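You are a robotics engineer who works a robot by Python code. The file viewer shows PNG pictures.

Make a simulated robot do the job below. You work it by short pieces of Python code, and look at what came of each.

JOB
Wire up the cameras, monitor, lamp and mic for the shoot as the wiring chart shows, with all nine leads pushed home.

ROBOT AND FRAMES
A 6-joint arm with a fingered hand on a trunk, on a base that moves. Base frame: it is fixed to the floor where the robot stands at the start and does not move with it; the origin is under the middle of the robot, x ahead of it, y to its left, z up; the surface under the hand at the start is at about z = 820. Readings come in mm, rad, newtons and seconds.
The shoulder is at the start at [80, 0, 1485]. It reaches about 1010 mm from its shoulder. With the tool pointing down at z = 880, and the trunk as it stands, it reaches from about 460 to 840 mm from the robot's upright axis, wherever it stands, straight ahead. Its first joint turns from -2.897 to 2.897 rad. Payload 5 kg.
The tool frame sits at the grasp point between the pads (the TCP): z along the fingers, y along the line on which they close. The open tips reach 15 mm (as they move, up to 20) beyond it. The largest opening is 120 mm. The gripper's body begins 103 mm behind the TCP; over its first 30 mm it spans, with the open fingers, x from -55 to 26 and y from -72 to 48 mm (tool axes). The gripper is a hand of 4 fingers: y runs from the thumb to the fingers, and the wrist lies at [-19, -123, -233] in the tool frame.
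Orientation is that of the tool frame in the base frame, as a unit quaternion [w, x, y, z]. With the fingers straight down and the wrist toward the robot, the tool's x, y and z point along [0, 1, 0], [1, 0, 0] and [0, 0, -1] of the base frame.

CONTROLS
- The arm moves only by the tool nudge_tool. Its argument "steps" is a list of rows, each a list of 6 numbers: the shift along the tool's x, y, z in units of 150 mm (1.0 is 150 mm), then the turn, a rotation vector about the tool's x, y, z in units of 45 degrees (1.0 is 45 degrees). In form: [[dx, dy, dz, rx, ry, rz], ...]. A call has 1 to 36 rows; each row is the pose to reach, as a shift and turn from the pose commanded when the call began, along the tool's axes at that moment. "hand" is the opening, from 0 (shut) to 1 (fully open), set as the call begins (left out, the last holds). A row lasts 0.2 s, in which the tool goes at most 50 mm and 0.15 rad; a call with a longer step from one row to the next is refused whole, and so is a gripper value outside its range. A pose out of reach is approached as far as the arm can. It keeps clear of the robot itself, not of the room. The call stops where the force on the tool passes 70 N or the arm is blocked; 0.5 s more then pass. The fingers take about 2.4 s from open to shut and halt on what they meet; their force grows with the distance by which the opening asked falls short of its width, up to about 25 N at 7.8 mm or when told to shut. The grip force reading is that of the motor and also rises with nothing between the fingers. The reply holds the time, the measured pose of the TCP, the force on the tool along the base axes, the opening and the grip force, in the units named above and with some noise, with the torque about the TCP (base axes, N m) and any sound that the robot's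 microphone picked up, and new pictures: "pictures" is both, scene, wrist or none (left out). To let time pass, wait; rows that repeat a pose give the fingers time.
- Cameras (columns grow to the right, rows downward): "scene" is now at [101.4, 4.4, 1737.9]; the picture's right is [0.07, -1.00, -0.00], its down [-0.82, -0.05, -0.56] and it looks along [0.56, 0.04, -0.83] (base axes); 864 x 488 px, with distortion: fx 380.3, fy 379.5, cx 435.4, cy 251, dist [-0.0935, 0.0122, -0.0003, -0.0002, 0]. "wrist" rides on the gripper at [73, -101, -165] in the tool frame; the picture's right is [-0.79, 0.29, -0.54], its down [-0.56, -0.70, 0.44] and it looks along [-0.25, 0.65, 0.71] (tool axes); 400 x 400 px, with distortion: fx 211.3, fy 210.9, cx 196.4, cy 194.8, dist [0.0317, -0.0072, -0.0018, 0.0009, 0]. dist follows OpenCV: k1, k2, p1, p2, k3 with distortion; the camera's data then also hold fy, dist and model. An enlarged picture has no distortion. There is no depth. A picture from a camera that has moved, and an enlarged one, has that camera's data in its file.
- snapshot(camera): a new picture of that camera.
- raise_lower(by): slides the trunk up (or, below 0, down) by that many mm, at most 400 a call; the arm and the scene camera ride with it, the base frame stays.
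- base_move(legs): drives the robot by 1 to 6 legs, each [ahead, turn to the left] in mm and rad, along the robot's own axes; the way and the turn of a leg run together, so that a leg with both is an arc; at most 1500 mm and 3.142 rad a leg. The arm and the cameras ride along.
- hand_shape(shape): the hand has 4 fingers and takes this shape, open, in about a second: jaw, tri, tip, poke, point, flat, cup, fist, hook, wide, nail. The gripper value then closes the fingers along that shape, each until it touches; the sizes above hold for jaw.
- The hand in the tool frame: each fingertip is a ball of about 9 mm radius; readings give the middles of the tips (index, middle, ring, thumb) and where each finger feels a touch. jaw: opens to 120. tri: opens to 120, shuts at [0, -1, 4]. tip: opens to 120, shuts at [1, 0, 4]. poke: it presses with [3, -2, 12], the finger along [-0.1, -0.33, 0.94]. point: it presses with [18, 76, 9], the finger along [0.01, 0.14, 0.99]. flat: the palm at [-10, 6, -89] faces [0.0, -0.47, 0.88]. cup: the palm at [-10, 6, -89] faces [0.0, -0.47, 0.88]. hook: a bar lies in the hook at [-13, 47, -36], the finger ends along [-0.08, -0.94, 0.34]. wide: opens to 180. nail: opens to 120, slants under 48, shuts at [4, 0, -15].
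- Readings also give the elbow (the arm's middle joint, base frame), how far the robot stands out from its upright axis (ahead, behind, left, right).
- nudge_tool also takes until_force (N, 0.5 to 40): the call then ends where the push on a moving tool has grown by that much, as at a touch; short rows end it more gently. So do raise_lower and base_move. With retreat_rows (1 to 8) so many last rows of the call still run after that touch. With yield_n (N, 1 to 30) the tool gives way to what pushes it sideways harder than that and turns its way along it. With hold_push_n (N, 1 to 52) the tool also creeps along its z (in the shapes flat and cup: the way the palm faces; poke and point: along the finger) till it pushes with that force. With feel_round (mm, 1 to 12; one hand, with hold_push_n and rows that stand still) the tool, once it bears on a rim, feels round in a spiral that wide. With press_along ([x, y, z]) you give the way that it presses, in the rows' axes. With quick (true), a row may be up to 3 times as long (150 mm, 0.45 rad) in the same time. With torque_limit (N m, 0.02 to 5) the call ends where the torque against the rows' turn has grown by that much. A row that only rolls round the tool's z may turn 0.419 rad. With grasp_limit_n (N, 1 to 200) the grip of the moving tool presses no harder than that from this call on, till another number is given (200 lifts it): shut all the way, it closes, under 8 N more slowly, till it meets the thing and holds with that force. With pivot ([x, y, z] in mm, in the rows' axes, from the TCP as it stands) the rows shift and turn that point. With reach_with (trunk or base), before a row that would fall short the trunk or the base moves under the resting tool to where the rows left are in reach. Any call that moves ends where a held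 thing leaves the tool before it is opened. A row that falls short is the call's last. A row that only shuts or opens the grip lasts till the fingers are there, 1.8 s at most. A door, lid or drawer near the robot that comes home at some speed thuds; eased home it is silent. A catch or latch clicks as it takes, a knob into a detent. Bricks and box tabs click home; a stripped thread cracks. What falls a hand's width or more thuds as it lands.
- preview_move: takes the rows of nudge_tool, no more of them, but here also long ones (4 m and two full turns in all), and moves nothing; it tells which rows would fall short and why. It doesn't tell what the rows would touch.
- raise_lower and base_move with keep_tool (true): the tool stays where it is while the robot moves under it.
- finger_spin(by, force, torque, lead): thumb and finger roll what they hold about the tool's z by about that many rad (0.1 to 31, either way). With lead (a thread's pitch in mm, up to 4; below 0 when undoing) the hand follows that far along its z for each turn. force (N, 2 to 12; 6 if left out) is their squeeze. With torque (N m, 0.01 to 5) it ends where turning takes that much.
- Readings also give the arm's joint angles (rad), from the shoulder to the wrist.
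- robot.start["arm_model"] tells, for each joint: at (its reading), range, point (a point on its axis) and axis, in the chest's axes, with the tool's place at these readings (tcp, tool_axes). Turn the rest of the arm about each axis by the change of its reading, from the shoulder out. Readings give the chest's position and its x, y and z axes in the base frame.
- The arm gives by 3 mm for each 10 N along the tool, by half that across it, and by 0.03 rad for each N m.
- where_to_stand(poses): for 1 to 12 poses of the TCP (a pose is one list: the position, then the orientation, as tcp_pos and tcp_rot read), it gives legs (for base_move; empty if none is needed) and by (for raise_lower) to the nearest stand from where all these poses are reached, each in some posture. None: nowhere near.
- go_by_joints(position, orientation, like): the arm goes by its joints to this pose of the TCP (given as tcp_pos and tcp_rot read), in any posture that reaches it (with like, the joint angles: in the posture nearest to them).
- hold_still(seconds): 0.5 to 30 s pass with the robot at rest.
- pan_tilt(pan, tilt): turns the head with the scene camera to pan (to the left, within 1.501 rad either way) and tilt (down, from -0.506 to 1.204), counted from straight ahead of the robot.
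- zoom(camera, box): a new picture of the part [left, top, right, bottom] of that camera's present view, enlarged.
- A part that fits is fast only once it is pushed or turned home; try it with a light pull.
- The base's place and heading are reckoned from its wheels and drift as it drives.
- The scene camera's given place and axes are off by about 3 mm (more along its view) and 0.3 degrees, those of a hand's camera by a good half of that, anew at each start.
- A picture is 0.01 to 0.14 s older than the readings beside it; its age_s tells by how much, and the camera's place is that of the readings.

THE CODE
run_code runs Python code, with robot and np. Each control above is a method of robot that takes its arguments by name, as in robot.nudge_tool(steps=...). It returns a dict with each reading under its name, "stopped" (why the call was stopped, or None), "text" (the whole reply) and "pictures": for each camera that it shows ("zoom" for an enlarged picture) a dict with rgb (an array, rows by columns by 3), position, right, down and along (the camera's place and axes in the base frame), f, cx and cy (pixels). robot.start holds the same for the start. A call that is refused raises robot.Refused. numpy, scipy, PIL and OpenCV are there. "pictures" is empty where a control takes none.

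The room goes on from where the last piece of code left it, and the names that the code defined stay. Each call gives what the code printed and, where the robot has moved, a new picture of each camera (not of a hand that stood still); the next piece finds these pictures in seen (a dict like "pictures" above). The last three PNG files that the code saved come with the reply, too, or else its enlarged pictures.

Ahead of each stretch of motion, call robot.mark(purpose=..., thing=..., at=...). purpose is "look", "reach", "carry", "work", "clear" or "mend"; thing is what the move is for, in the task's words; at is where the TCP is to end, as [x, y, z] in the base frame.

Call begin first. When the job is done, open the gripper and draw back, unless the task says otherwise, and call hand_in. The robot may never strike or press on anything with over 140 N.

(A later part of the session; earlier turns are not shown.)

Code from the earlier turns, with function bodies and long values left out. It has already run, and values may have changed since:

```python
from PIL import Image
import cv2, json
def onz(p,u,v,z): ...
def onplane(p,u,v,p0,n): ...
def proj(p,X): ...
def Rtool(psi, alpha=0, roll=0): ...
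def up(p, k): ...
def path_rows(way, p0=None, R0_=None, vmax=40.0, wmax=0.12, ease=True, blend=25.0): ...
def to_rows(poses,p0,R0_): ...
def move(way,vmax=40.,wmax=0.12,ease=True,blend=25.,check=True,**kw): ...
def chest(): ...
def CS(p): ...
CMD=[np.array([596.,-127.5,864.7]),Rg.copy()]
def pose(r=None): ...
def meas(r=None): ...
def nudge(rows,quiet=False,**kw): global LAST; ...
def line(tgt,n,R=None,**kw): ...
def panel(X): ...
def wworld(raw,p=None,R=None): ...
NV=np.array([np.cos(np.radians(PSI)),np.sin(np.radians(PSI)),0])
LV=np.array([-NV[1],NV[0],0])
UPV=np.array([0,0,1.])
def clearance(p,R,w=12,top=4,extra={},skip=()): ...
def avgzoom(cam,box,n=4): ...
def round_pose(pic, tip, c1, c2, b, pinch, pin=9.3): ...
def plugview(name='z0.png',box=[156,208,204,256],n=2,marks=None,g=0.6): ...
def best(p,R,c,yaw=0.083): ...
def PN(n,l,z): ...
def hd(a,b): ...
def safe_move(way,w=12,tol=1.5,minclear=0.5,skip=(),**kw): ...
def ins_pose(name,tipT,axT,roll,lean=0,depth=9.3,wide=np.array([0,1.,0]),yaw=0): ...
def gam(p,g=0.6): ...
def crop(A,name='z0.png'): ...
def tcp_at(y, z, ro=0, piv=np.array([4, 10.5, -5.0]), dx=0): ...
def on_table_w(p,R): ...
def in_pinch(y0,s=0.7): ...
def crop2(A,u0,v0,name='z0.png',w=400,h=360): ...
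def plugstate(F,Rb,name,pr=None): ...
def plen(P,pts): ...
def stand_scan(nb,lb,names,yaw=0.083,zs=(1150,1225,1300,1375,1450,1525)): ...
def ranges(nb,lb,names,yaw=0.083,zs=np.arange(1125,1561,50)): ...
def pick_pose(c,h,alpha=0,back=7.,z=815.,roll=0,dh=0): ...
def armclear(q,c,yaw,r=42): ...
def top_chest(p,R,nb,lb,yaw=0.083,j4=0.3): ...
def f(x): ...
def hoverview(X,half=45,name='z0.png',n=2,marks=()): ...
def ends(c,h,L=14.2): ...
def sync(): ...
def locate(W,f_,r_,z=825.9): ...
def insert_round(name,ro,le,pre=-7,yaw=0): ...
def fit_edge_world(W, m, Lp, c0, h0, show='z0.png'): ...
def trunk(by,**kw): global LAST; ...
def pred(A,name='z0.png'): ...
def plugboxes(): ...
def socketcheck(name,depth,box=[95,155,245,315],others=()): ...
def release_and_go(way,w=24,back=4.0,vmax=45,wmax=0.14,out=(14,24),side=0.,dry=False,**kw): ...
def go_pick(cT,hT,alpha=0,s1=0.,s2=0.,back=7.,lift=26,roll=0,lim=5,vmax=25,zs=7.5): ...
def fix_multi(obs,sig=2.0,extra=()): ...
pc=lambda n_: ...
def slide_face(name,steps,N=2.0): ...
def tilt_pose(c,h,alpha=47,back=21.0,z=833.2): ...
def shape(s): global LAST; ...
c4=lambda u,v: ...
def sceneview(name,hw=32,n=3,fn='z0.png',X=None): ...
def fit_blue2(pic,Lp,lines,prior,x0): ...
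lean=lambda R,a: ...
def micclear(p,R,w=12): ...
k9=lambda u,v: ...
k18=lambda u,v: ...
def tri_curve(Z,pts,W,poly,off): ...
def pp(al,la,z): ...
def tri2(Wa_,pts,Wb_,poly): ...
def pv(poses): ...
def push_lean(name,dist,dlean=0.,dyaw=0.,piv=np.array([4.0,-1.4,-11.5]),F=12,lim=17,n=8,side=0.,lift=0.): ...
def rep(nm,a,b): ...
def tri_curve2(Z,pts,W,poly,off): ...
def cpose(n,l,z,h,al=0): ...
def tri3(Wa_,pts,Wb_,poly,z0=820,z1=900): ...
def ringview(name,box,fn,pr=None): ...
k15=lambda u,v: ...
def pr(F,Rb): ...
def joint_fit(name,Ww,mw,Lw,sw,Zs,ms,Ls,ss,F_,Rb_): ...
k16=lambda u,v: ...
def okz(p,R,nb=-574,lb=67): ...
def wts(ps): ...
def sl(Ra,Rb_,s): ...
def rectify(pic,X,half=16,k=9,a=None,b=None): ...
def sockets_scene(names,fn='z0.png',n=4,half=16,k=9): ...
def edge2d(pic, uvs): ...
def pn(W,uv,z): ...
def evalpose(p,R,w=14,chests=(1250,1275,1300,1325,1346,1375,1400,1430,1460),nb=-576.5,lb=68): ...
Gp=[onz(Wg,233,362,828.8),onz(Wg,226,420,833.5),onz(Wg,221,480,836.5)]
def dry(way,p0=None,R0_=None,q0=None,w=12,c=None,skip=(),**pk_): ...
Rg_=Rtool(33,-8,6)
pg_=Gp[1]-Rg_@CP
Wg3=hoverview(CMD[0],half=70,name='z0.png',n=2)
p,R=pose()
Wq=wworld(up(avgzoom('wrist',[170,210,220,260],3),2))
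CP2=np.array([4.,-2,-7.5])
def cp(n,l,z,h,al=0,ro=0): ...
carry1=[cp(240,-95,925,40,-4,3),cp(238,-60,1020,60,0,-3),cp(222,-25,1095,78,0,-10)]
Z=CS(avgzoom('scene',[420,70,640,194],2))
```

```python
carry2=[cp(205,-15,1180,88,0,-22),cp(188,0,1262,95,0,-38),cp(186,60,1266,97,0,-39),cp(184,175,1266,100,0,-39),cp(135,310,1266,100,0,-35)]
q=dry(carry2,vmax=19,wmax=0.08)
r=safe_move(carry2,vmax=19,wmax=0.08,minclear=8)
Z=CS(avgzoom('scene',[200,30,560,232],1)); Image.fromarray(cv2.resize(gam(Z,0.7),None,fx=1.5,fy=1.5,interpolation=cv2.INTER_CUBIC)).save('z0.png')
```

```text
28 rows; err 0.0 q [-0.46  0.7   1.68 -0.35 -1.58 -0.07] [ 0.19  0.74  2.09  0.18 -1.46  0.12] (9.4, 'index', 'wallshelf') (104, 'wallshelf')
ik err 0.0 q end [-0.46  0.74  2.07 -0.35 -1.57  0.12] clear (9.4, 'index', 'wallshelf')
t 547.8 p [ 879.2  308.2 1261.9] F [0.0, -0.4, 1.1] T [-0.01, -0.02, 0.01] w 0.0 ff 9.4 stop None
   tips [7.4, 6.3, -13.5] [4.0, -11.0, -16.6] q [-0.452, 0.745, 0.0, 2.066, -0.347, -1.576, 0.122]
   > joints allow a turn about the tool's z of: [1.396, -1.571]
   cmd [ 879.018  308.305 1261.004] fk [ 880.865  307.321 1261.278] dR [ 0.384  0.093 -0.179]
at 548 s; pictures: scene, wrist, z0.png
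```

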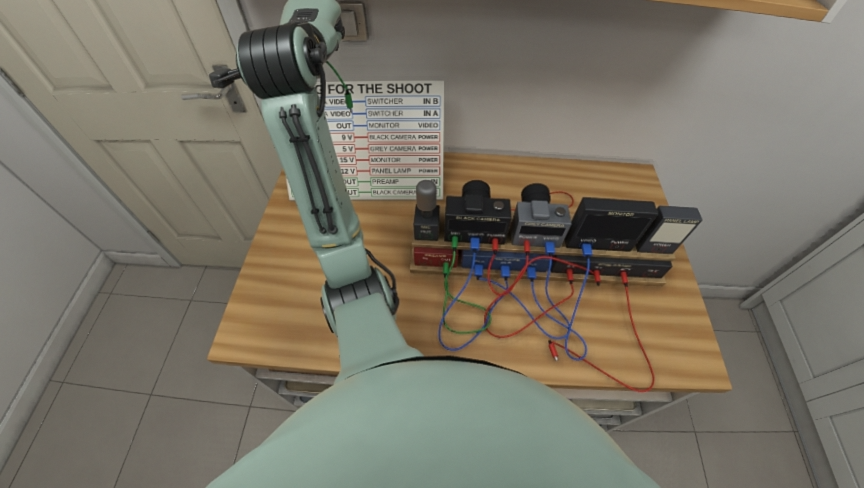

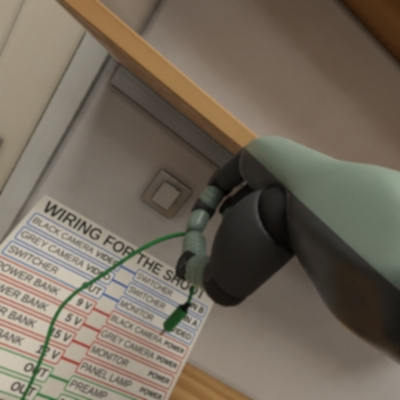

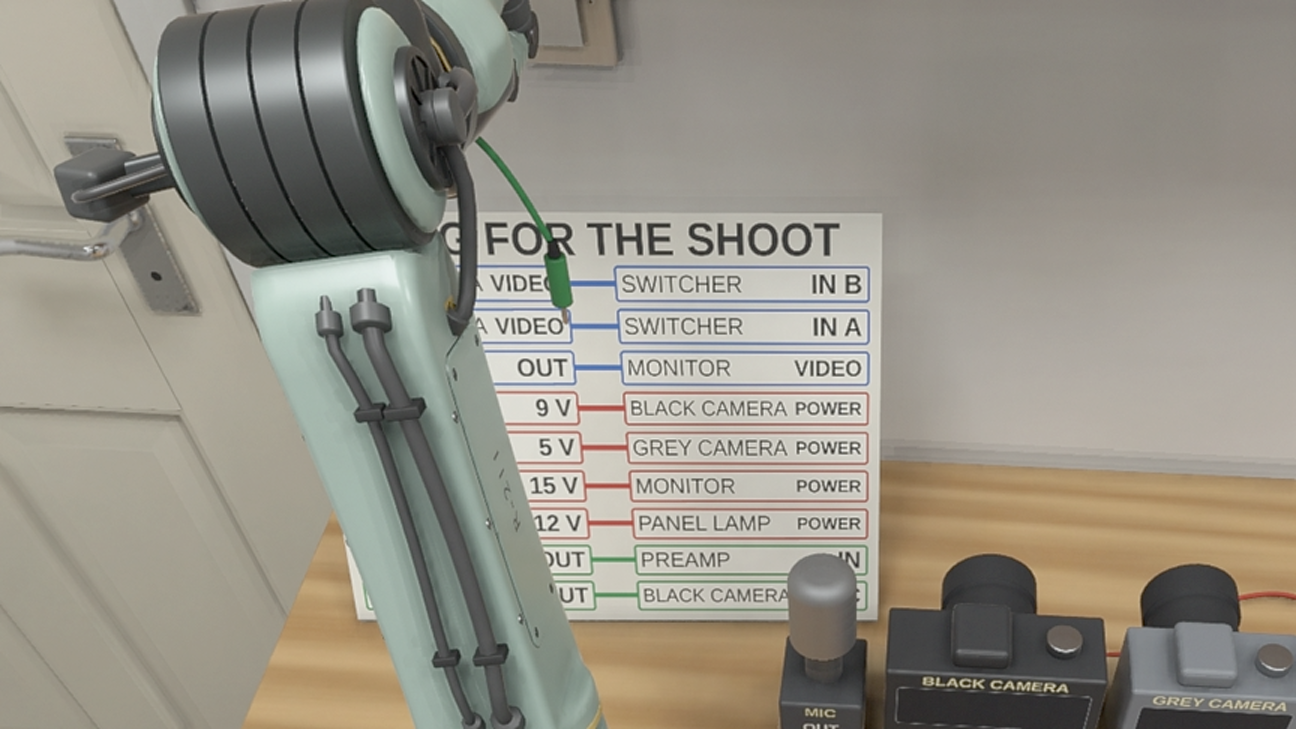

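```python
W_=wworld(robot.snapshot(camera='wrist')['pictures']['wrist'])
print([panel(onplane(W_,*uv,PN(128,0,0),NV)).round() for uv in [(140,248),(70,298),(45,350),(25,398)]])
lay1=[cp(50,365,1250,97,0,-30),cp(30,325,1205,92,0,-25),cp(20,265,1130,85,0,-16),cp(-20,245,1050,70,0,-8)]
q=dry(lay1,vmax=22,wmax=0.08)
r=safe_move(lay1,vmax=22,wmax=0.08,minclear=8)
Z=CS(avgzoom('scene',[180,130,500,310],2)); Image.fromarray(cv2.resize(gam(Z,0.7),None,fx=1.5,fy=1.5,interpolation=cv2.INTER_CUBIC)).save('z0.png')
```

```text
[array([ 128.,  343., 1231.]), array([ 128.,  367., 1145.]), array([ 128.,  356., 1073.]), array([128., 342., 997.])]
18 rows; err 0.1 q [-0.67  0.38  2.09 -0.73 -2.01  0.12] [-0.48  0.74  2.26 -0.38 -1.6   0.5 ] (53.1, 'curled', 'wallshelf') (141, 'table')
ik err 0.1 q end [-0.59  0.38  2.23 -0.73 -2.01  0.5 ] clear (53.1, 'curled', 'wallshelf')
t 553.8 p [ 727.1  228.8 1044.5] F [0.5, 0.4, -0.4] T [-0.04, -0.01, -0.03] w 0.0 ff 8.8 stop None
   tips [7.4, 6.3, -13.5] [4.0, -11.0, -16.6] q [-0.585, 0.389, 0.0, 2.22, -0.726, -2.009, 0.497]
   > joints allow a turn about the tool's z of: [0.0, -1.222]
   cmd [ 725.039  228.469 1042.851] fk [ 726.705  228.059 1043.028] dR [-0.047  0.107 -0.078]
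at 554 s; pictures: scene, wrist, z0.png
```

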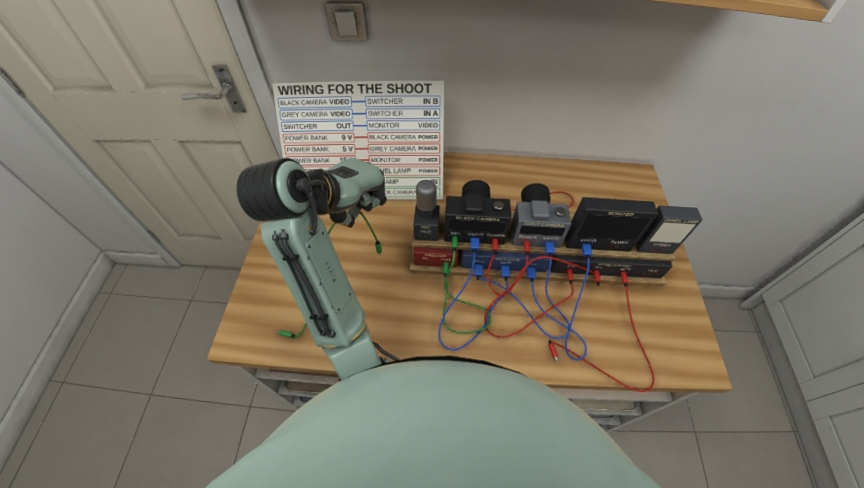

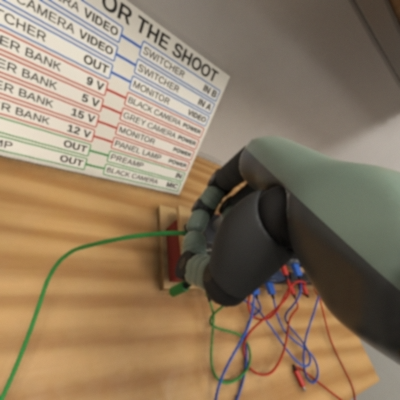

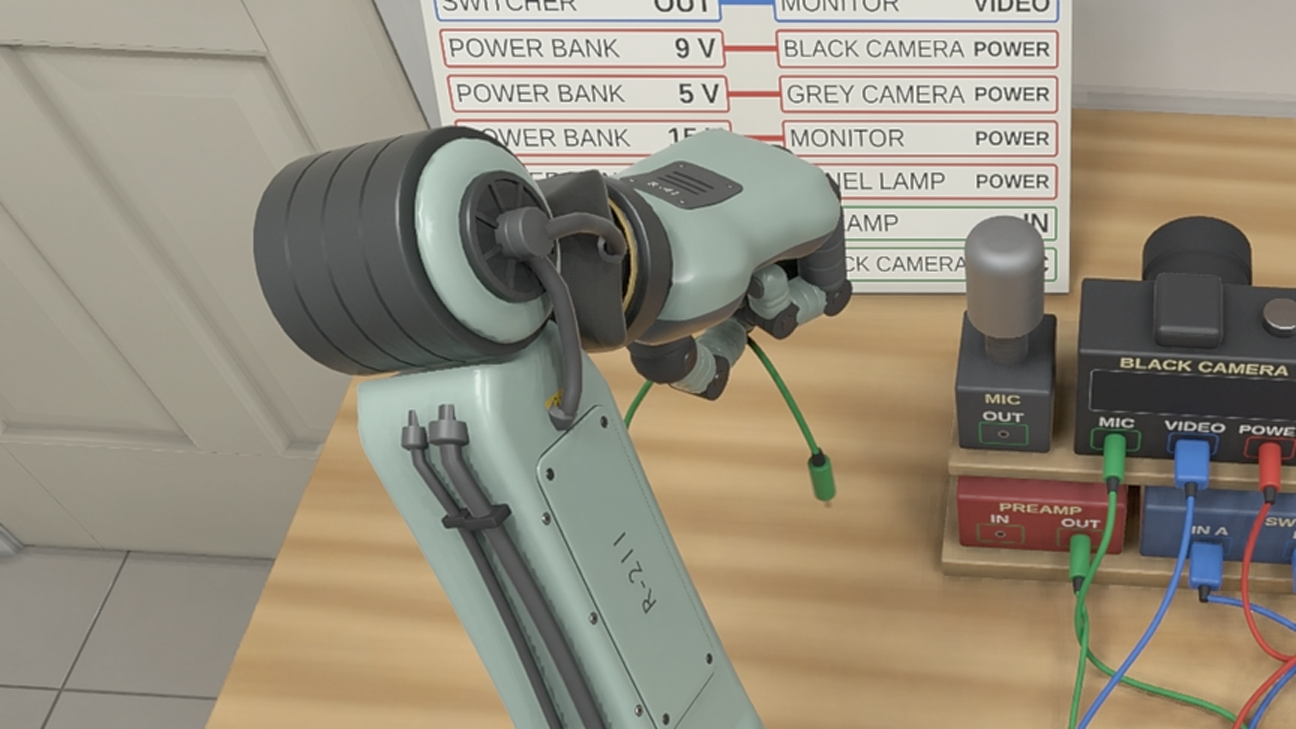

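```python
Z=CS(avgzoom('scene',[230,280,350,347.5],3)); Image.fromarray(cv2.resize(gam(Z,0.7),None,fx=1.5,fy=1.5,interpolation=cv2.INTER_CUBIC)).save('z0.png')
S_=CS(robot.snapshot(camera='scene')['pictures']['scene']); print(pn(S_,(286,333),825),pn(S_,(300,335),822),pn(S_,(305,322),822),pn(S_,(290,367),820))
W_=wworld(robot.snapshot(camera='wrist')['pictures']['wrist'])
print([panel(onplane(W_,*uv,CMD[0]+CMD[1]@CP2,Rtool(70)[:,1])).round() for uv in [(130,237),(70,253),(45,290),(25,345),(3,398)]])
```

```text
[-184.1  415.   825. ] [-184.9  384.   822. ] [-153.9  380.5  822. ] [-256.   388.2  820. ]
[array([ -2., 284., 996.]), array([ 16., 323., 895.]), array([ 19., 328., 708.]), array([  4., 298., -91.]), array([ 109.,  522., 6764.])]
at 556 s; pictures: z0.png
```

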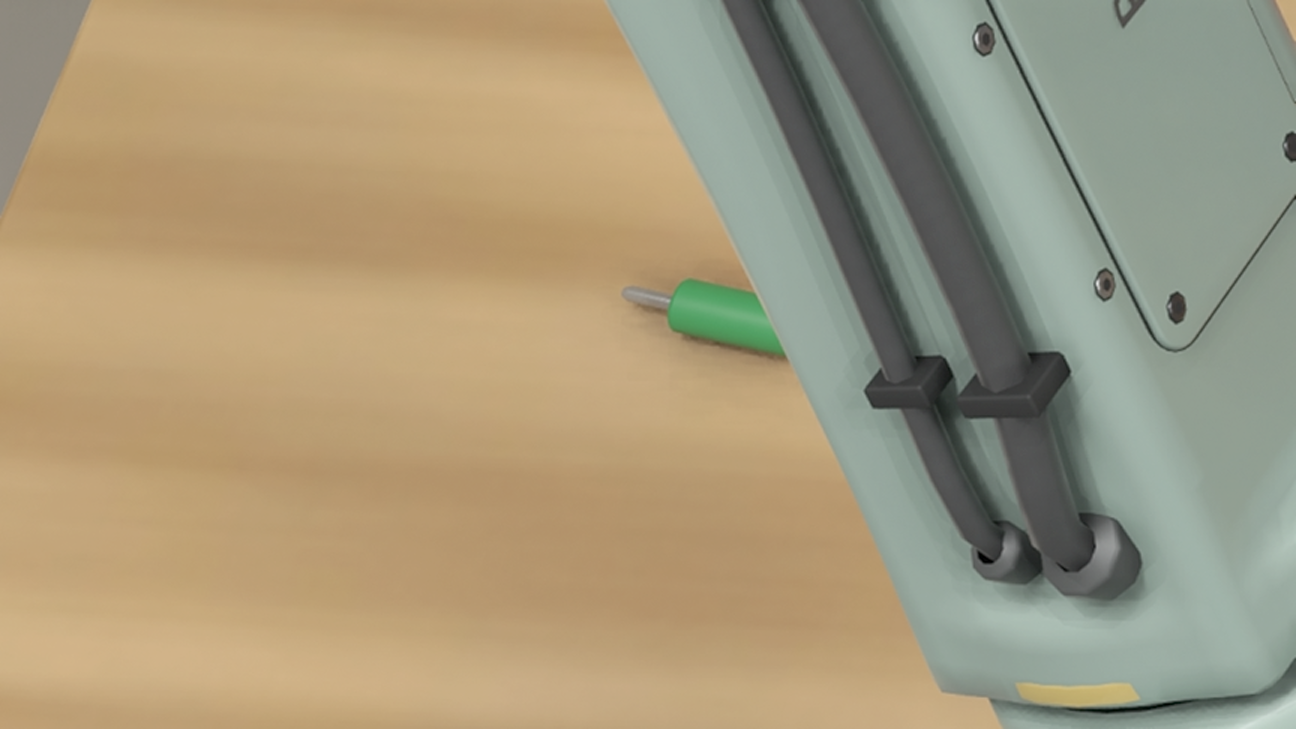

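```python
cL,hL=locate(Z,k15(677,306),k15(790,327),825.5)
for cz_ in (1500,1515):
  for n_,l_ in [(-100,290),(-60,300),(-184,415)]:
    print(cz_,n_,l_,[h_ for h_ in (60,90,150,170,190,210,230) if all((lambda q,e:e<0.5 and q[3]>0.3 and q[5]>-1.97)(*best(pick_pose(PN(n_,l_,825),h_,0,7.5)[0]+UPV*dz,Rtool(h_),PN(-576,68,cz_))) for dz in (0,45))])
lay2=[cp(-10,310,990,48,0,-3),cp(-10,345,945,30),cp(15,322,880,20),cp(38,292,832,16)]
c_=PN(-576,68,1505); q0,e=best(*pose(),c_); print(q0.round(2),e)
q=dry(lay2,q0=q0,c=c_,vmax=18,skip=['table'])
```

```text
[602.5 384.2 825.5] [-127.8  405.7  825.5] hd 87.6 len 26.0
1500 -100 290 [60, 90, 150, 170, 190, 210, 230]
1500 -60 300 [60, 90, 150, 170, 190, 210, 230]
1500 -184 415 [60, 90, 150, 170, 190, 210, 230]
1515 -100 290 [60, 90, 150, 170, 190, 210, 230]
1515 -60 300 [60, 90, 150, 170, 190, 210, 230]
1515 -184 415 [60, 90, 150, 170, 190, 210, 230]
[-0.59  0.12  0.    2.02 -0.65 -1.64  0.8 ] 1.7441577031481108e-13
17 rows; err 0.0 q [-0.73  0.14  0.49 -0.72 -1.86  0.86] [-0.61  0.7   1.98 -0.58 -1.5   2.12] (66.1, 'curled', 'michead') (195, 'table')
at 556 s; pictures: none, as the robot has not moved
```

```python
Z=CS(avgzoom('scene',[230,280,350,347.5],1)); m=(Z['rgb'][...,1].astype(int)-Z['rgb'][...,0]>25); yy,xx=np.nonzero(m); print(pn(Z,(xx.mean(),yy.mean()),825.5))
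trunk(1505-chest()[0][2],keep_tool=True); sync()
Z=CS(avgzoom('scene',[200,160,500,329],2)); Image.fromarray(cv2.resize(gam(Z,0.7),None,fx=1.5,fy=1.5,interpolation=cv2.INTER_CUBIC)).save('z0.png')
```

```text
[-127.7  408.2  825.5]
trunk [186.1, 10.1, 1504.0] stop None cmd [ 725.   228.5 1042.9] meas [ 726.3  228.7 1043.1] F [0.9, 0.0, 0.5]
sync preview [ 725.8  228.5 1044.5] meas [ 726.3  228.7 1043.1] dR [ 0.03 -0.08 -0.03]
at 559 s; pictures: scene, wrist, z0.png
```

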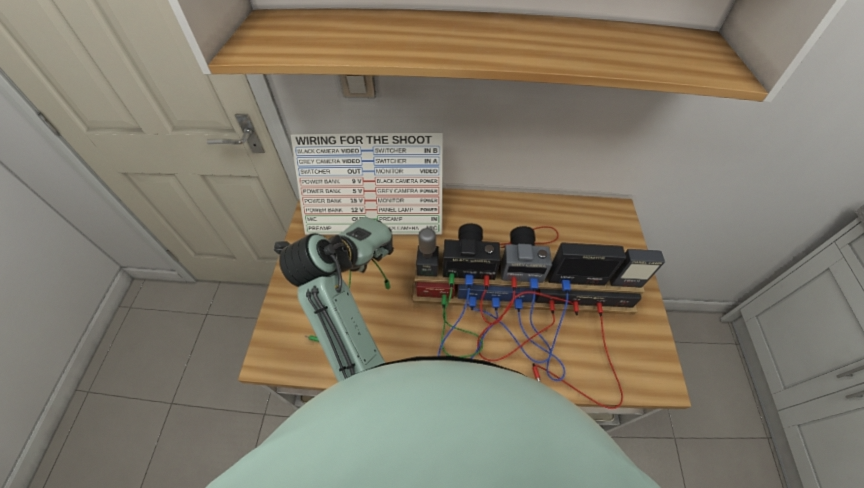

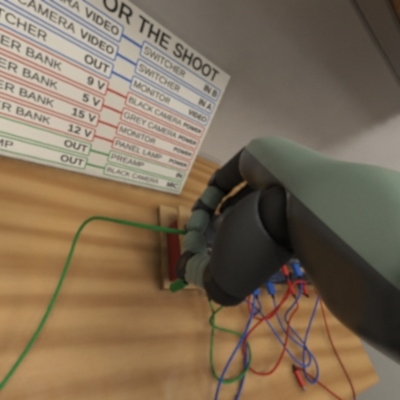

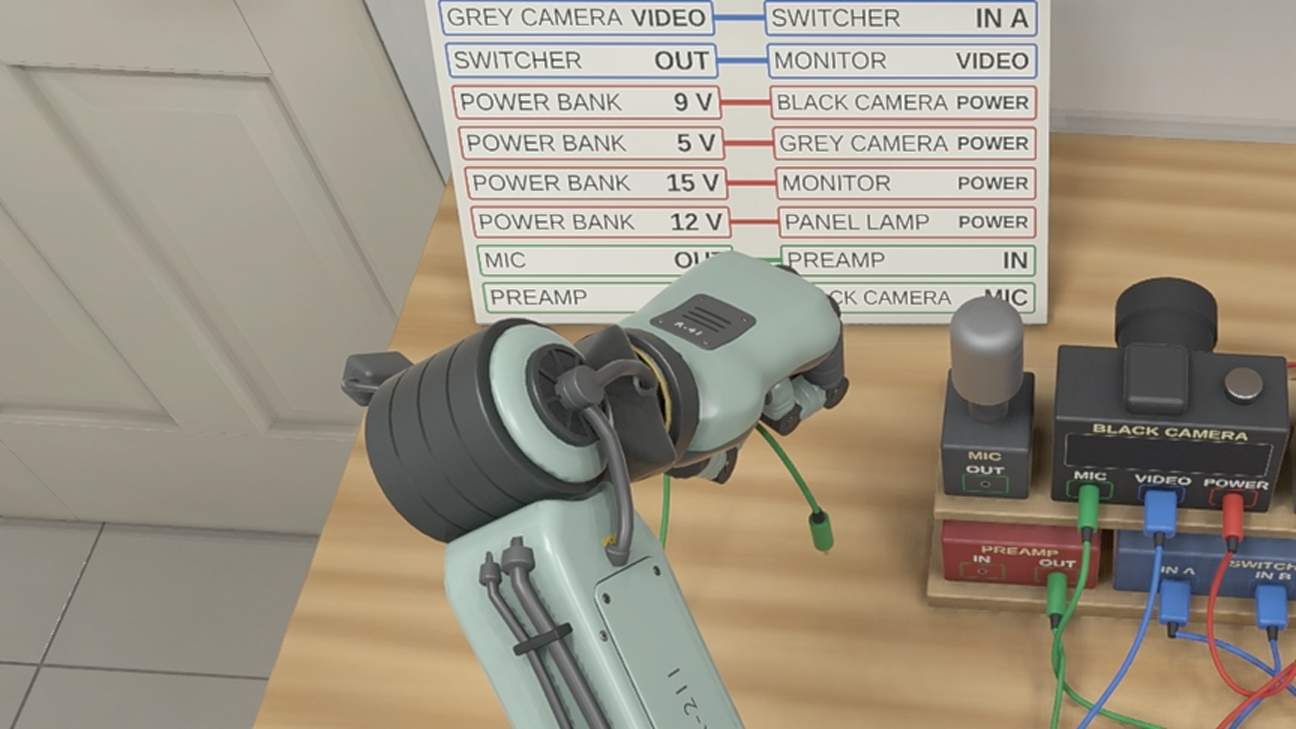

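```python
r=safe_move(lay2,vmax=18,wmax=0.09,skip=['table'])
Z=CS(avgzoom('scene',[230,220,470,355],2)); Image.fromarray(cv2.resize(gam(Z,0.7),None,fx=1.5,fy=1.5,interpolation=cv2.INTER_CUBIC)).save('z0.png')
```

```text
ik err 0.0 q end [-0.61  0.68  0.53 -0.58 -1.52  2.11] clear (66.2, 'curled', 'michead')
t 563.5 p [774.8 281.3 826. ] F [-0.1, -0.5, 0.3] T [0.04, 0.03, 0.01] w 0.0 ff 8.9 stop None
   tips [7.4, 6.3, -13.5] [4.0, -11.0, -16.6] q [-0.604, 0.682, 0.0, 0.538, -0.581, -1.518, 2.098]
   > joints allow a turn about the tool's z of: [0.0, -3.316]
   cmd [774.063 282.001 824.5  ] fk [775.198 282.434 825.601] dR [0.195 0.259 0.098]
at 564 s; pictures: scene, wrist, z0.png
```

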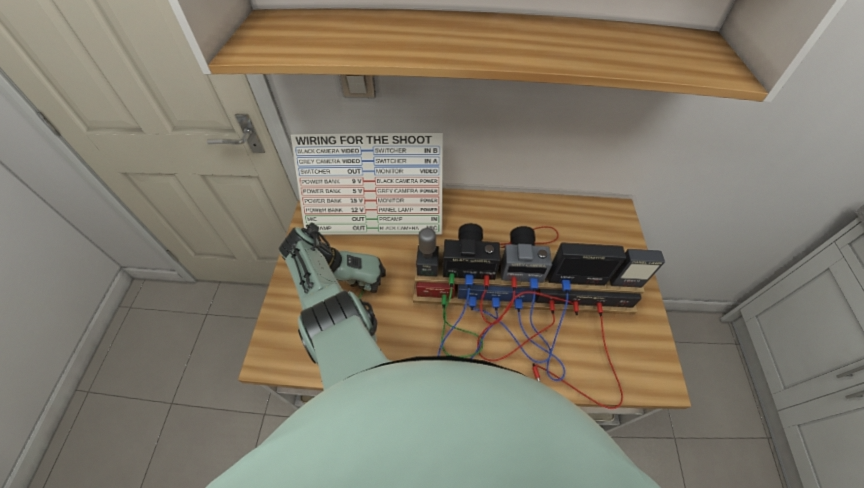

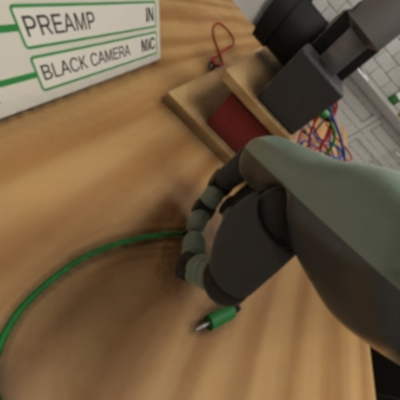

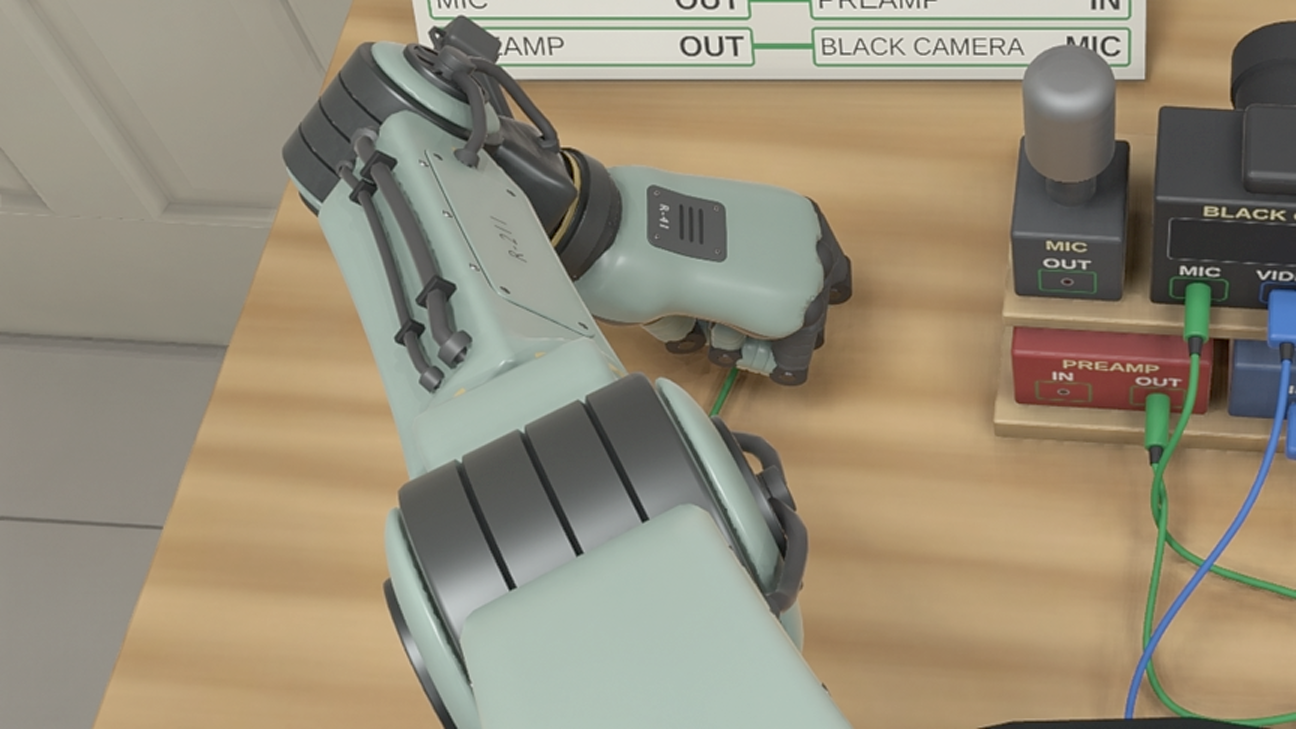

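```python
Wq=wworld(up(avgzoom('wrist',[180,280,260,360],3),2)); Image.fromarray(gam(Wq,0.6)).save('z0.png')
W_=wworld(robot.snapshot(camera='wrist')['pictures']['wrist'])
print(pn(W_,(210,323),825.5),pn(W_,(235,311),825.5),[pn(W_,uv,823) for uv in [(130,241),(70,265),(25,303),(2,345)]], pn(Z,k15(735,372),824),pn(Z,k15(715,414),823))
```

```text
[-16.  339.2 825.5] [-35.4 316.3 825.5] [array([ 78.4, 330.2, 823. ]), array([ 97.6, 369.5, 823. ]), array([ 99.4, 397.8, 823. ]), array([ 91.7, 415.9, 823. ])] [ 17.1 302.  824. ] [ -7.8 308.4 823. ]
at 564 s; pictures: z0.png
```

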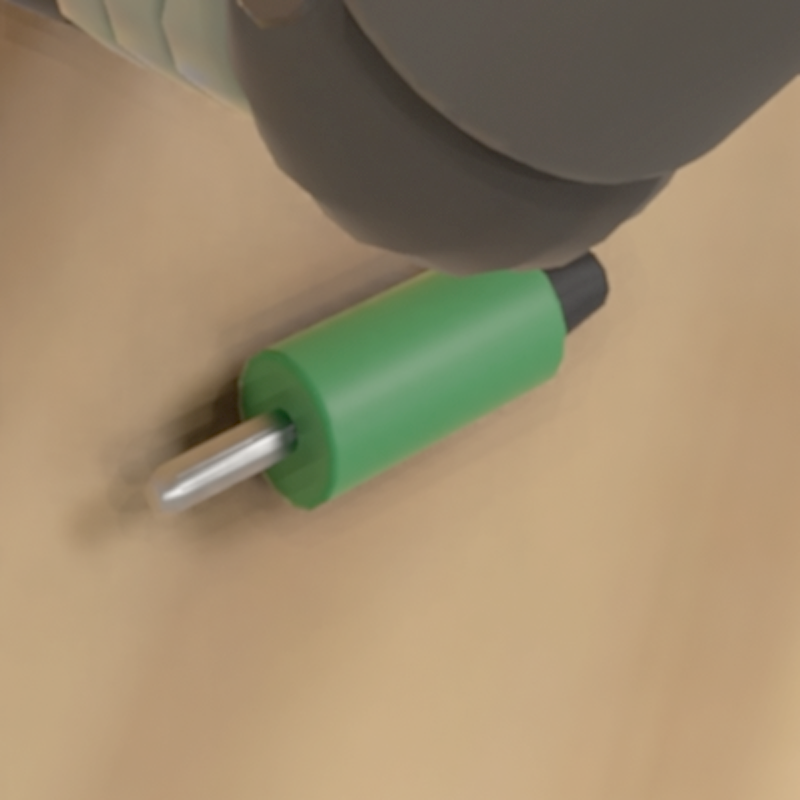

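```python
cS,hS=locate(Wq,(286,428),(530,315),825.5)
pk,Rk=pick_pose(cL,hL,0,7.5)
p0,R0_=pose()
way=[(p0+UPV*45-NV*5,R0_),(PN(-60,365,905),Rtool(55)),(pk+UPV*52,Rk)]
poses=[(p0-UPV*1.5,R0_),(p0-UPV*2,R0_),(p0-UPV*2,R0_)]+path_rows(way,p0-UPV*2,R0_,30,0.13)
q=dry(way,w=23,skip=['table'])
robot.mark(purpose='reach',thing='green lead, first plug',at=[float(v) for v in pk])
r=nudge(to_rows(poses,p0,R0_),hand=23/120); sync()
Wh=hoverview(cL,half=75,name='z0.png',marks=ends(cL,hL))
```

```text
[712.4 316.3 825.5] [-24.  328.7 825.5] hd 54.2 len 29.0
13 rows; err 0.0 q [-0.93  0.05  0.71 -0.65 -1.73  1.08] [-0.61  0.62  1.63 -0.56 -1.36  2.04] (72.6, 'curled', 'shelf') (201, 'michead')
t 567.4 p [603.9 374.3 868. ] F [-0.2, -0.1, 0.8] T [0.03, 0.01, 0.03] w 24.2 ff 0.2 stop None
   tips [3.8, 21.7, -14.3] [2.8, -22.1, -16.0] q [-0.925, 0.054, 0.0, 1.627, -0.569, -1.353, 1.084]
   > joints allow a turn about the tool's z of: [2.094, -3.84]
   cmd [603.052 373.058 867.   ] fk [603.532 374.423 868.243] dR [ 0.155 -0.327  0.257]
sync preview [603.5 373.9 868.1] meas [603.7 374.4 868.1] dR [-0.06  0.14  0.21]
mark [301.8 344.1]
mark [340.9 367.5]
mark [455.6 436.3]
mark [490.5 457.3]
at 567 s; pictures: scene, wrist, z0.png
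```

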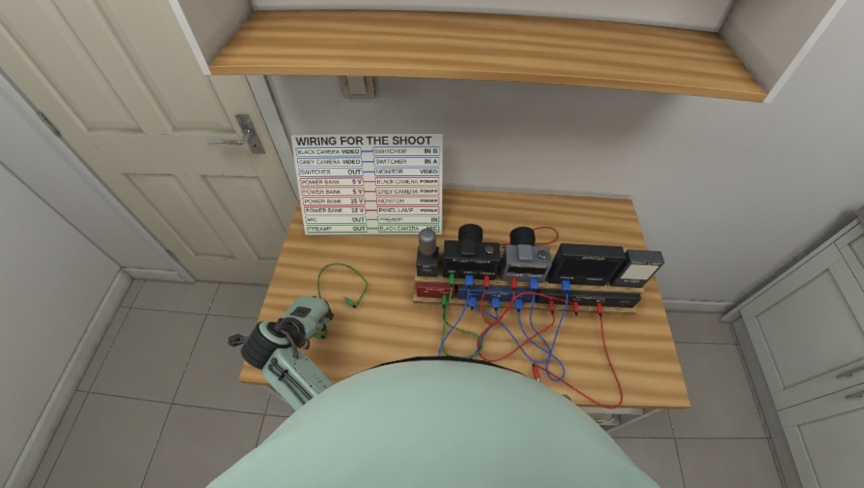

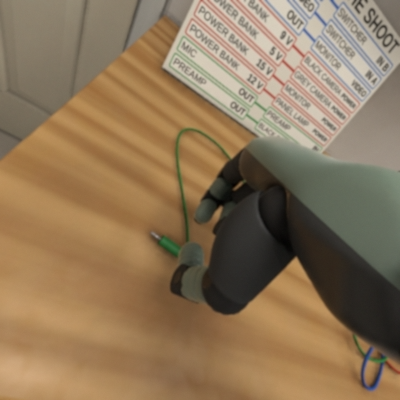

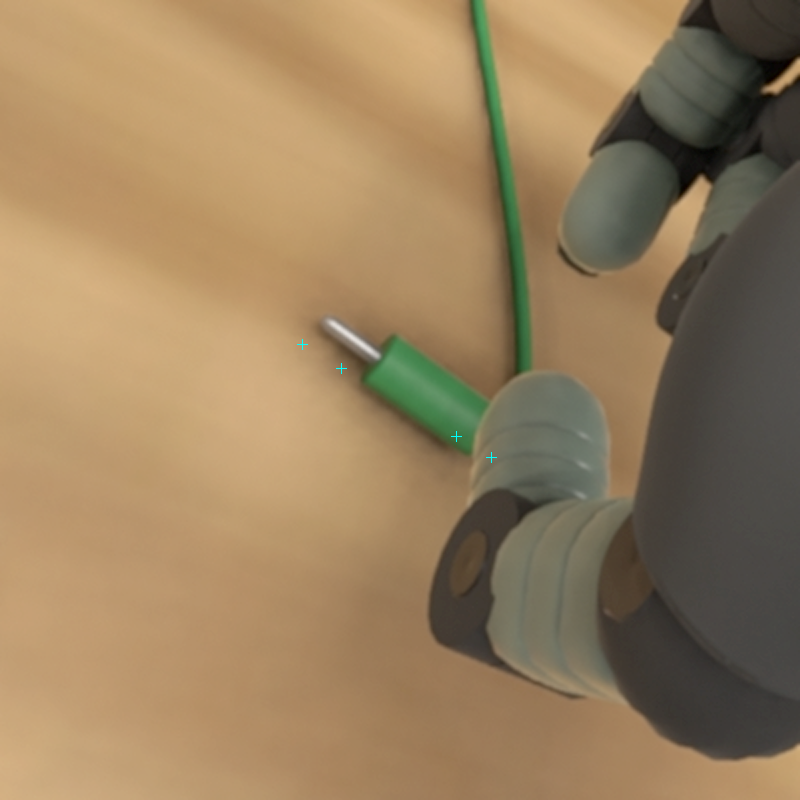

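```python
Zs=CS(avgzoom('scene',[290,255,400,317],3)); Image.fromarray(cv2.resize(gam(Zs,0.7),None,fx=1.5,fy=1.5,interpolation=cv2.INTER_CUBIC)).save('z0.png')
F_=onz(Wh,381,359,825.5); T_=onz(Wh,323,321,825.5); 
e1=(onz(Wh,398,337,825.5),onz(Wh,490,400,825.5)); e2=(onz(Wh,363,380,825.5),onz(Wh,468,453,825.5))
print(hd(T_,F_),hd(*e1),hd(*e2)); hL=(hd(T_,F_)+hd(*e1)+hd(*e2))/3
d=np.array([np.cos(np.radians(hL)),np.sin(np.radians(hL)),0]); cL=F_-d*14; print(panel(cL),hL)
pk,Rk=pick_pose(cL,hL,0,7.5)
for uv in [(524,370),(520,280),(510,200),(495,110)]: print((Rk.T@(onz(Wh,*uv,822)-pk)).round(1))
print('relief end',(Rk.T@(cL-d*23-pk)).round(1))
```

```text
85.58463860345016 84.65679643411777 83.5944385181645
[-123.205  398.468  825.5  ] 84.6119578519108
[-6.1 18.5 -7. ]
[ 3.9 37.9 -7. ]
[15.  55.4 -7. ]
[29.3 75.9 -7. ]
relief end [-11.9  -1.  -10.5]
at 567 s; pictures: z0.png
```

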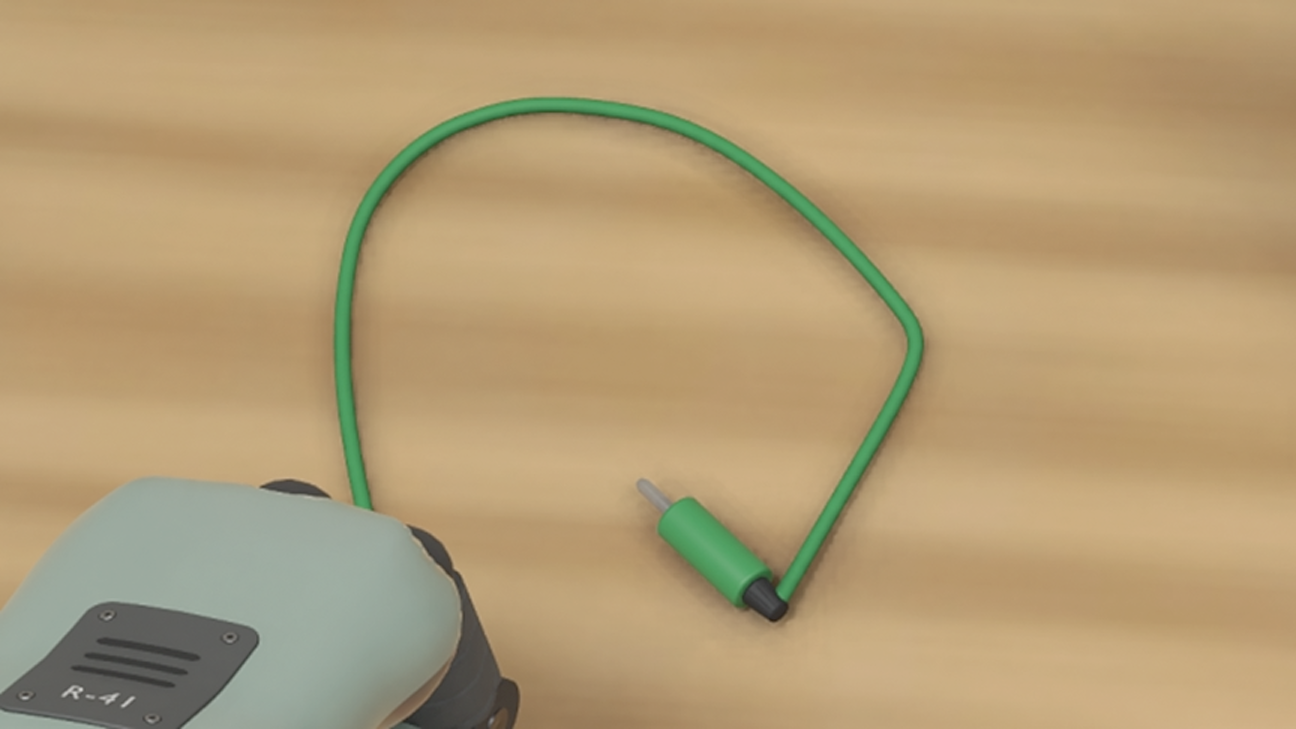

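```python
r=go_pick(cL,hL,0,3.5,4.5,back=6.9,lift=26)
P=plugview()
```

```text
near None [-0.1, 0.0, -0.2] None
down z 814.2 [0.4, -0.1, 1.9] [[9.3, 13.8, -5.9], None, None, None] stopped in row 5: th
shut: w 5.7 ff 4.5 touch [[5.7, 4.3, -10.6], None, None, [2.6, -8.0, -14.2]] z 814.1
lift: w 5.1 ff 4.6 touch [[5.2, 4.5, -13.6], None, None, [3.2, -6.8, -13.4]] tips [4.8, 10.2, -14.2] [2.3, -14.9, -15.9] stop None
at 573 s; pictures: scene, wrist, z0.png
```

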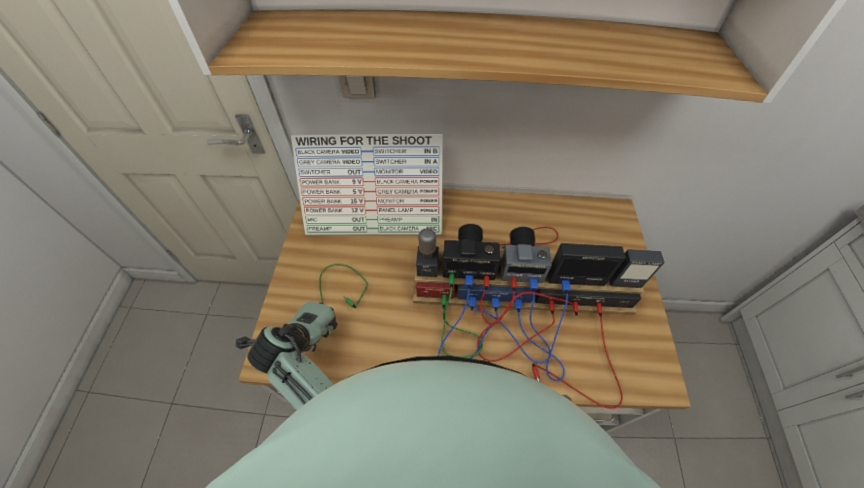

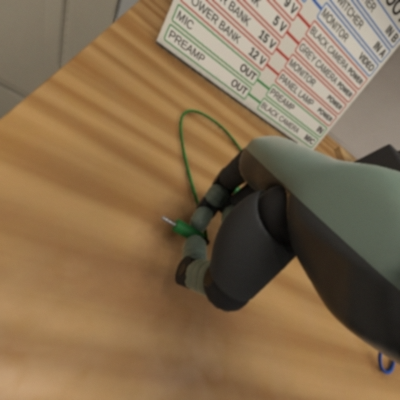

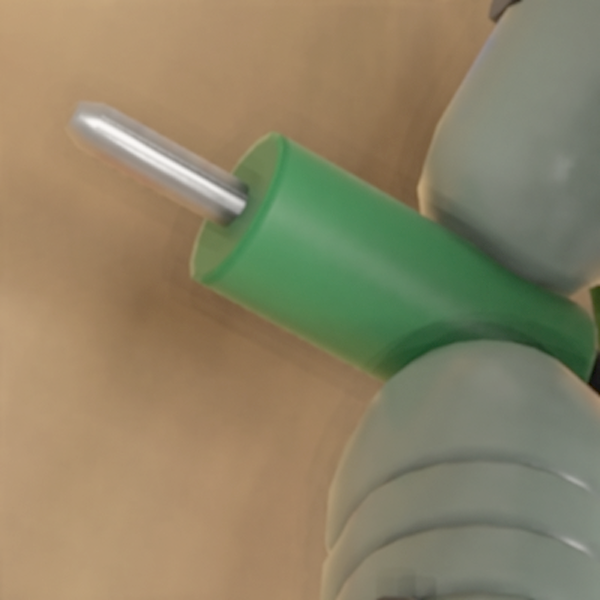

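```python
tipT,axT=round_pose(P,(78,118),(277,133),(198,280),24,(3.8,-1.8,-12),14)
pI,RI=ins_pose('PREIN',tipT,axT,-15,3,depth=-14); print(clearance(pI,RI,12,3),clearance(*ins_pose('PREIN',tipT,axT,-15,3,depth=14),12,3))
way=[(PN(-95,375,960),Rtool(72,0,-4)),(PN(-60,285,1025),Rtool(45,0,-8)),(PN(-85,175,950),Rtool(15,2,-14)),(pI-NV*22+LV*12+UPV*16,RI),(pI,RI)]
q=dry(way,vmax=30,skip=['table'])
robot.mark(purpose='carry',thing='green lead plug to PREAMP IN',at=[float(v) for v in pI])
r=safe_move(way,vmax=30,hand=0,grasp_limit_n=18,skip=['table']); sync()
P=plugview(marks=[tipT,tipT-axT*14])
Wb=ringview(['PREOUT'],[130,150,250,270],'z1.png')
```

```text
face [ 25.761  -3.9   -11.854] tip [ 39.714  -5.039 -11.878] yaw -4.7 pitch -0.1 dia 11.71 grip behind face 22.1 miss 0.4 tip px [ 68.291 114.518]
[(16.3, 'index', 'relief PREOUT'), (20.8, 'index', 'plug PREOUT'), (25.0, 'thumb', 'table')] [(7.3, 'index', 'plug PREOUT'), (9.2, 'thumb', 'base'), (10.9, 'index', 'relief PREOUT')]
19 rows; err 7.2 q [-0.93  0.07  1.13 -0.91 -2.01  1.16] [-0.5   0.29  1.8  -0.6  -1.37  2.12] (16.3, 'index', 'relief PREOUT') (143, 'michead')
ik err 7.2 q end [-0.5   0.29  1.13 -0.79 -1.87  2.12] clear (16.3, 'index', 'relief PREOUT')
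Traceback (most recent call last):
  File "code370", line 6, in <module>
    r=safe_move(way,vmax=30,hand=0,grasp_limit_n=18,skip=['table']); sync()
  File "code55", line 18, in safe_move
    assert emax<tol and min(cl)[0]>minclear
           ^^^^^^^^^^^^^^^^^^^^^^^^^^^^^^^^
AssertionError
at 573 s; pictures: none, as the robot has not moved
```

```python
way=[(PN(-95,375,960),Rtool(72,0,-4)),(PN(-55,285,1015),Rtool(48,8,-10)),(PN(-72,180,935),Rtool(20,10,-14)),(pI-NV*20+LV*12+UPV*14,lean(RI,2)),(pI,RI)]
q=dry(way,vmax=30,skip=['table'])
r=safe_move(way,vmax=30,hand=0,grasp_limit_n=18,skip=['table']); sync()
P=plugview(marks=[tipT,tipT-axT*14])
Wb=ringview(['PREOUT'],[130,150,250,270],'z1.png')
```

```text
18 rows; err 0.0 q [-0.93  0.07  1.13 -0.92 -1.92  1.16] [-0.5   0.29  1.86 -0.6  -1.37  2.13] (16.3, 'index', 'relief PREOUT') (143, 'michead')
ik err 0.0 q end [-0.5   0.29  1.13 -0.79 -1.87  2.12] clear (16.3, 'index', 'relief PREOUT')
t 576.6 p [700.8 105.  841.3] F [-0.9, 0.2, -0.5] T [-0.05, -0.04, -0.03] w 2.6 ff 18.2 stop None
   tips [4.9, 9.1, -14.9] [4.8, -14.1, -16.0] q [-0.497, 0.288, 0.0, 1.122, -0.789, -1.866, 2.129]
   > touch: [[3.5, 3.3, -11.1], -, -, [3.0, -8.5, -9.2]]
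   > joints allow a turn about the tool's z of: [0.873, -4.887]
   cmd [700.849 105.478 843.618] fk [699.435 105.015 841.398] dR [ 0.11   0.05  -0.383]
sync preview [700.8 104.8 842.4] meas [700.1 105.  841.3] dR [ 0.07 -0.06 -0.07]
PREOUT px/mm n,l,z [array([-5.4, -3. ]), array([-0.8,  3.7]), array([ 3.2, -4.1])]
at 577 s; pictures: scene, wrist, z0.png, z1.png
```

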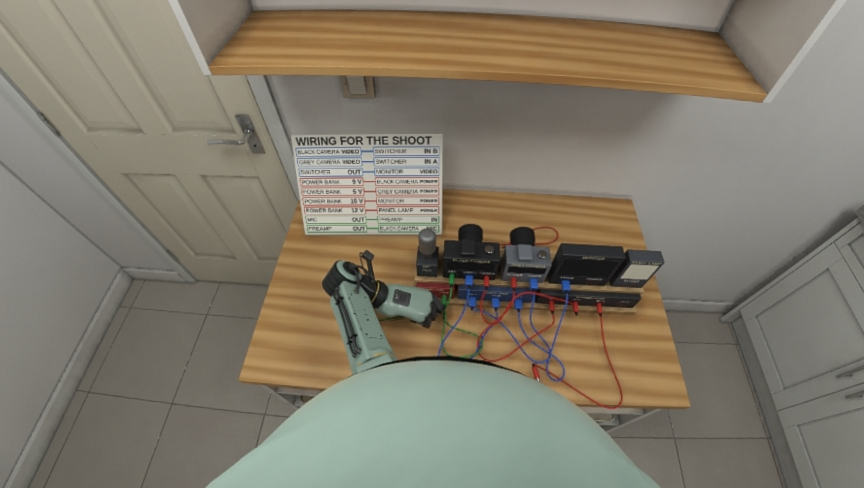

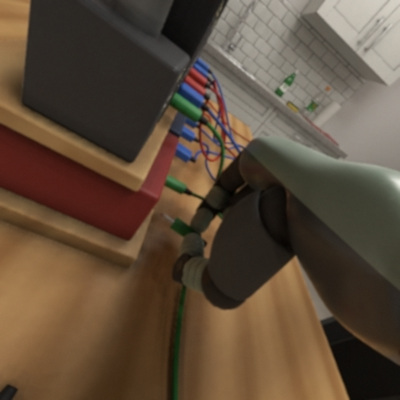

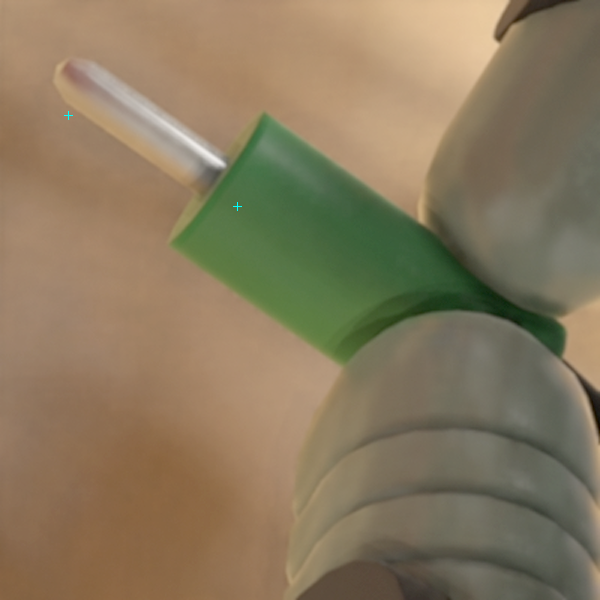

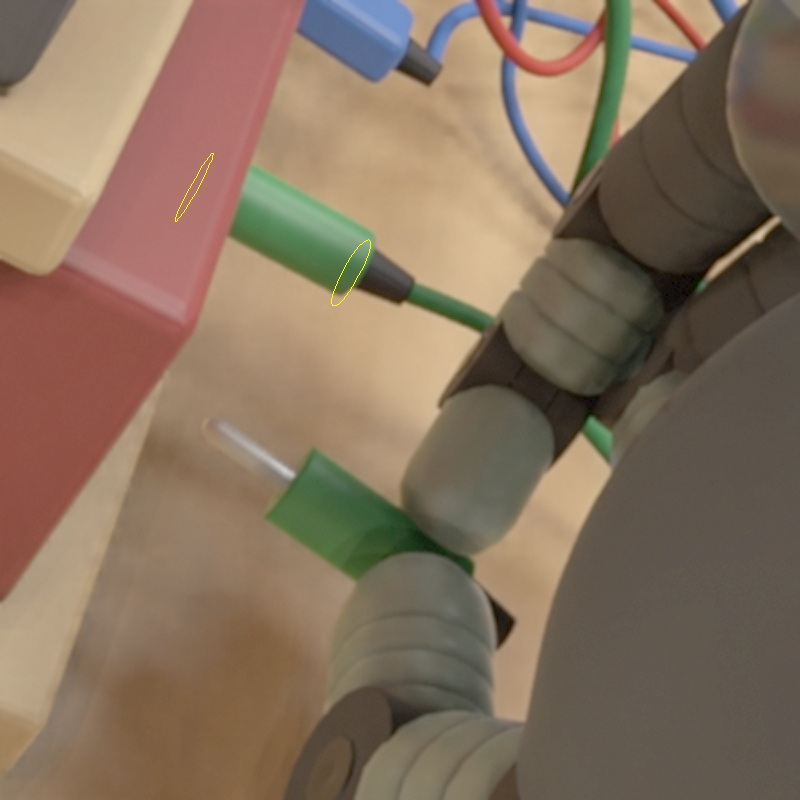

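```python
P=plugview(box=[160,210,190,240],n=3)
Zs=sceneview('PREIN',hw=30,n=4,fn='z1.png')
Wb2=ringview(['PREOUT'],[150,160,210,220],'z2.png',pr=(meas()[0],CMD[1]))
```

```text
socket px [648.8 364.2] px/mm n,l,z [array([ 0.58, -6.54]), array([-7.35, -0.44]), array([-0.12, -3.47])]
PREOUT px/mm n,l,z [array([-10.8,  -5.9]), array([-1.6,  7.5]), array([ 6.3, -8.3])]
at 577 s; pictures: z0.png, z1.png, z2.png
```

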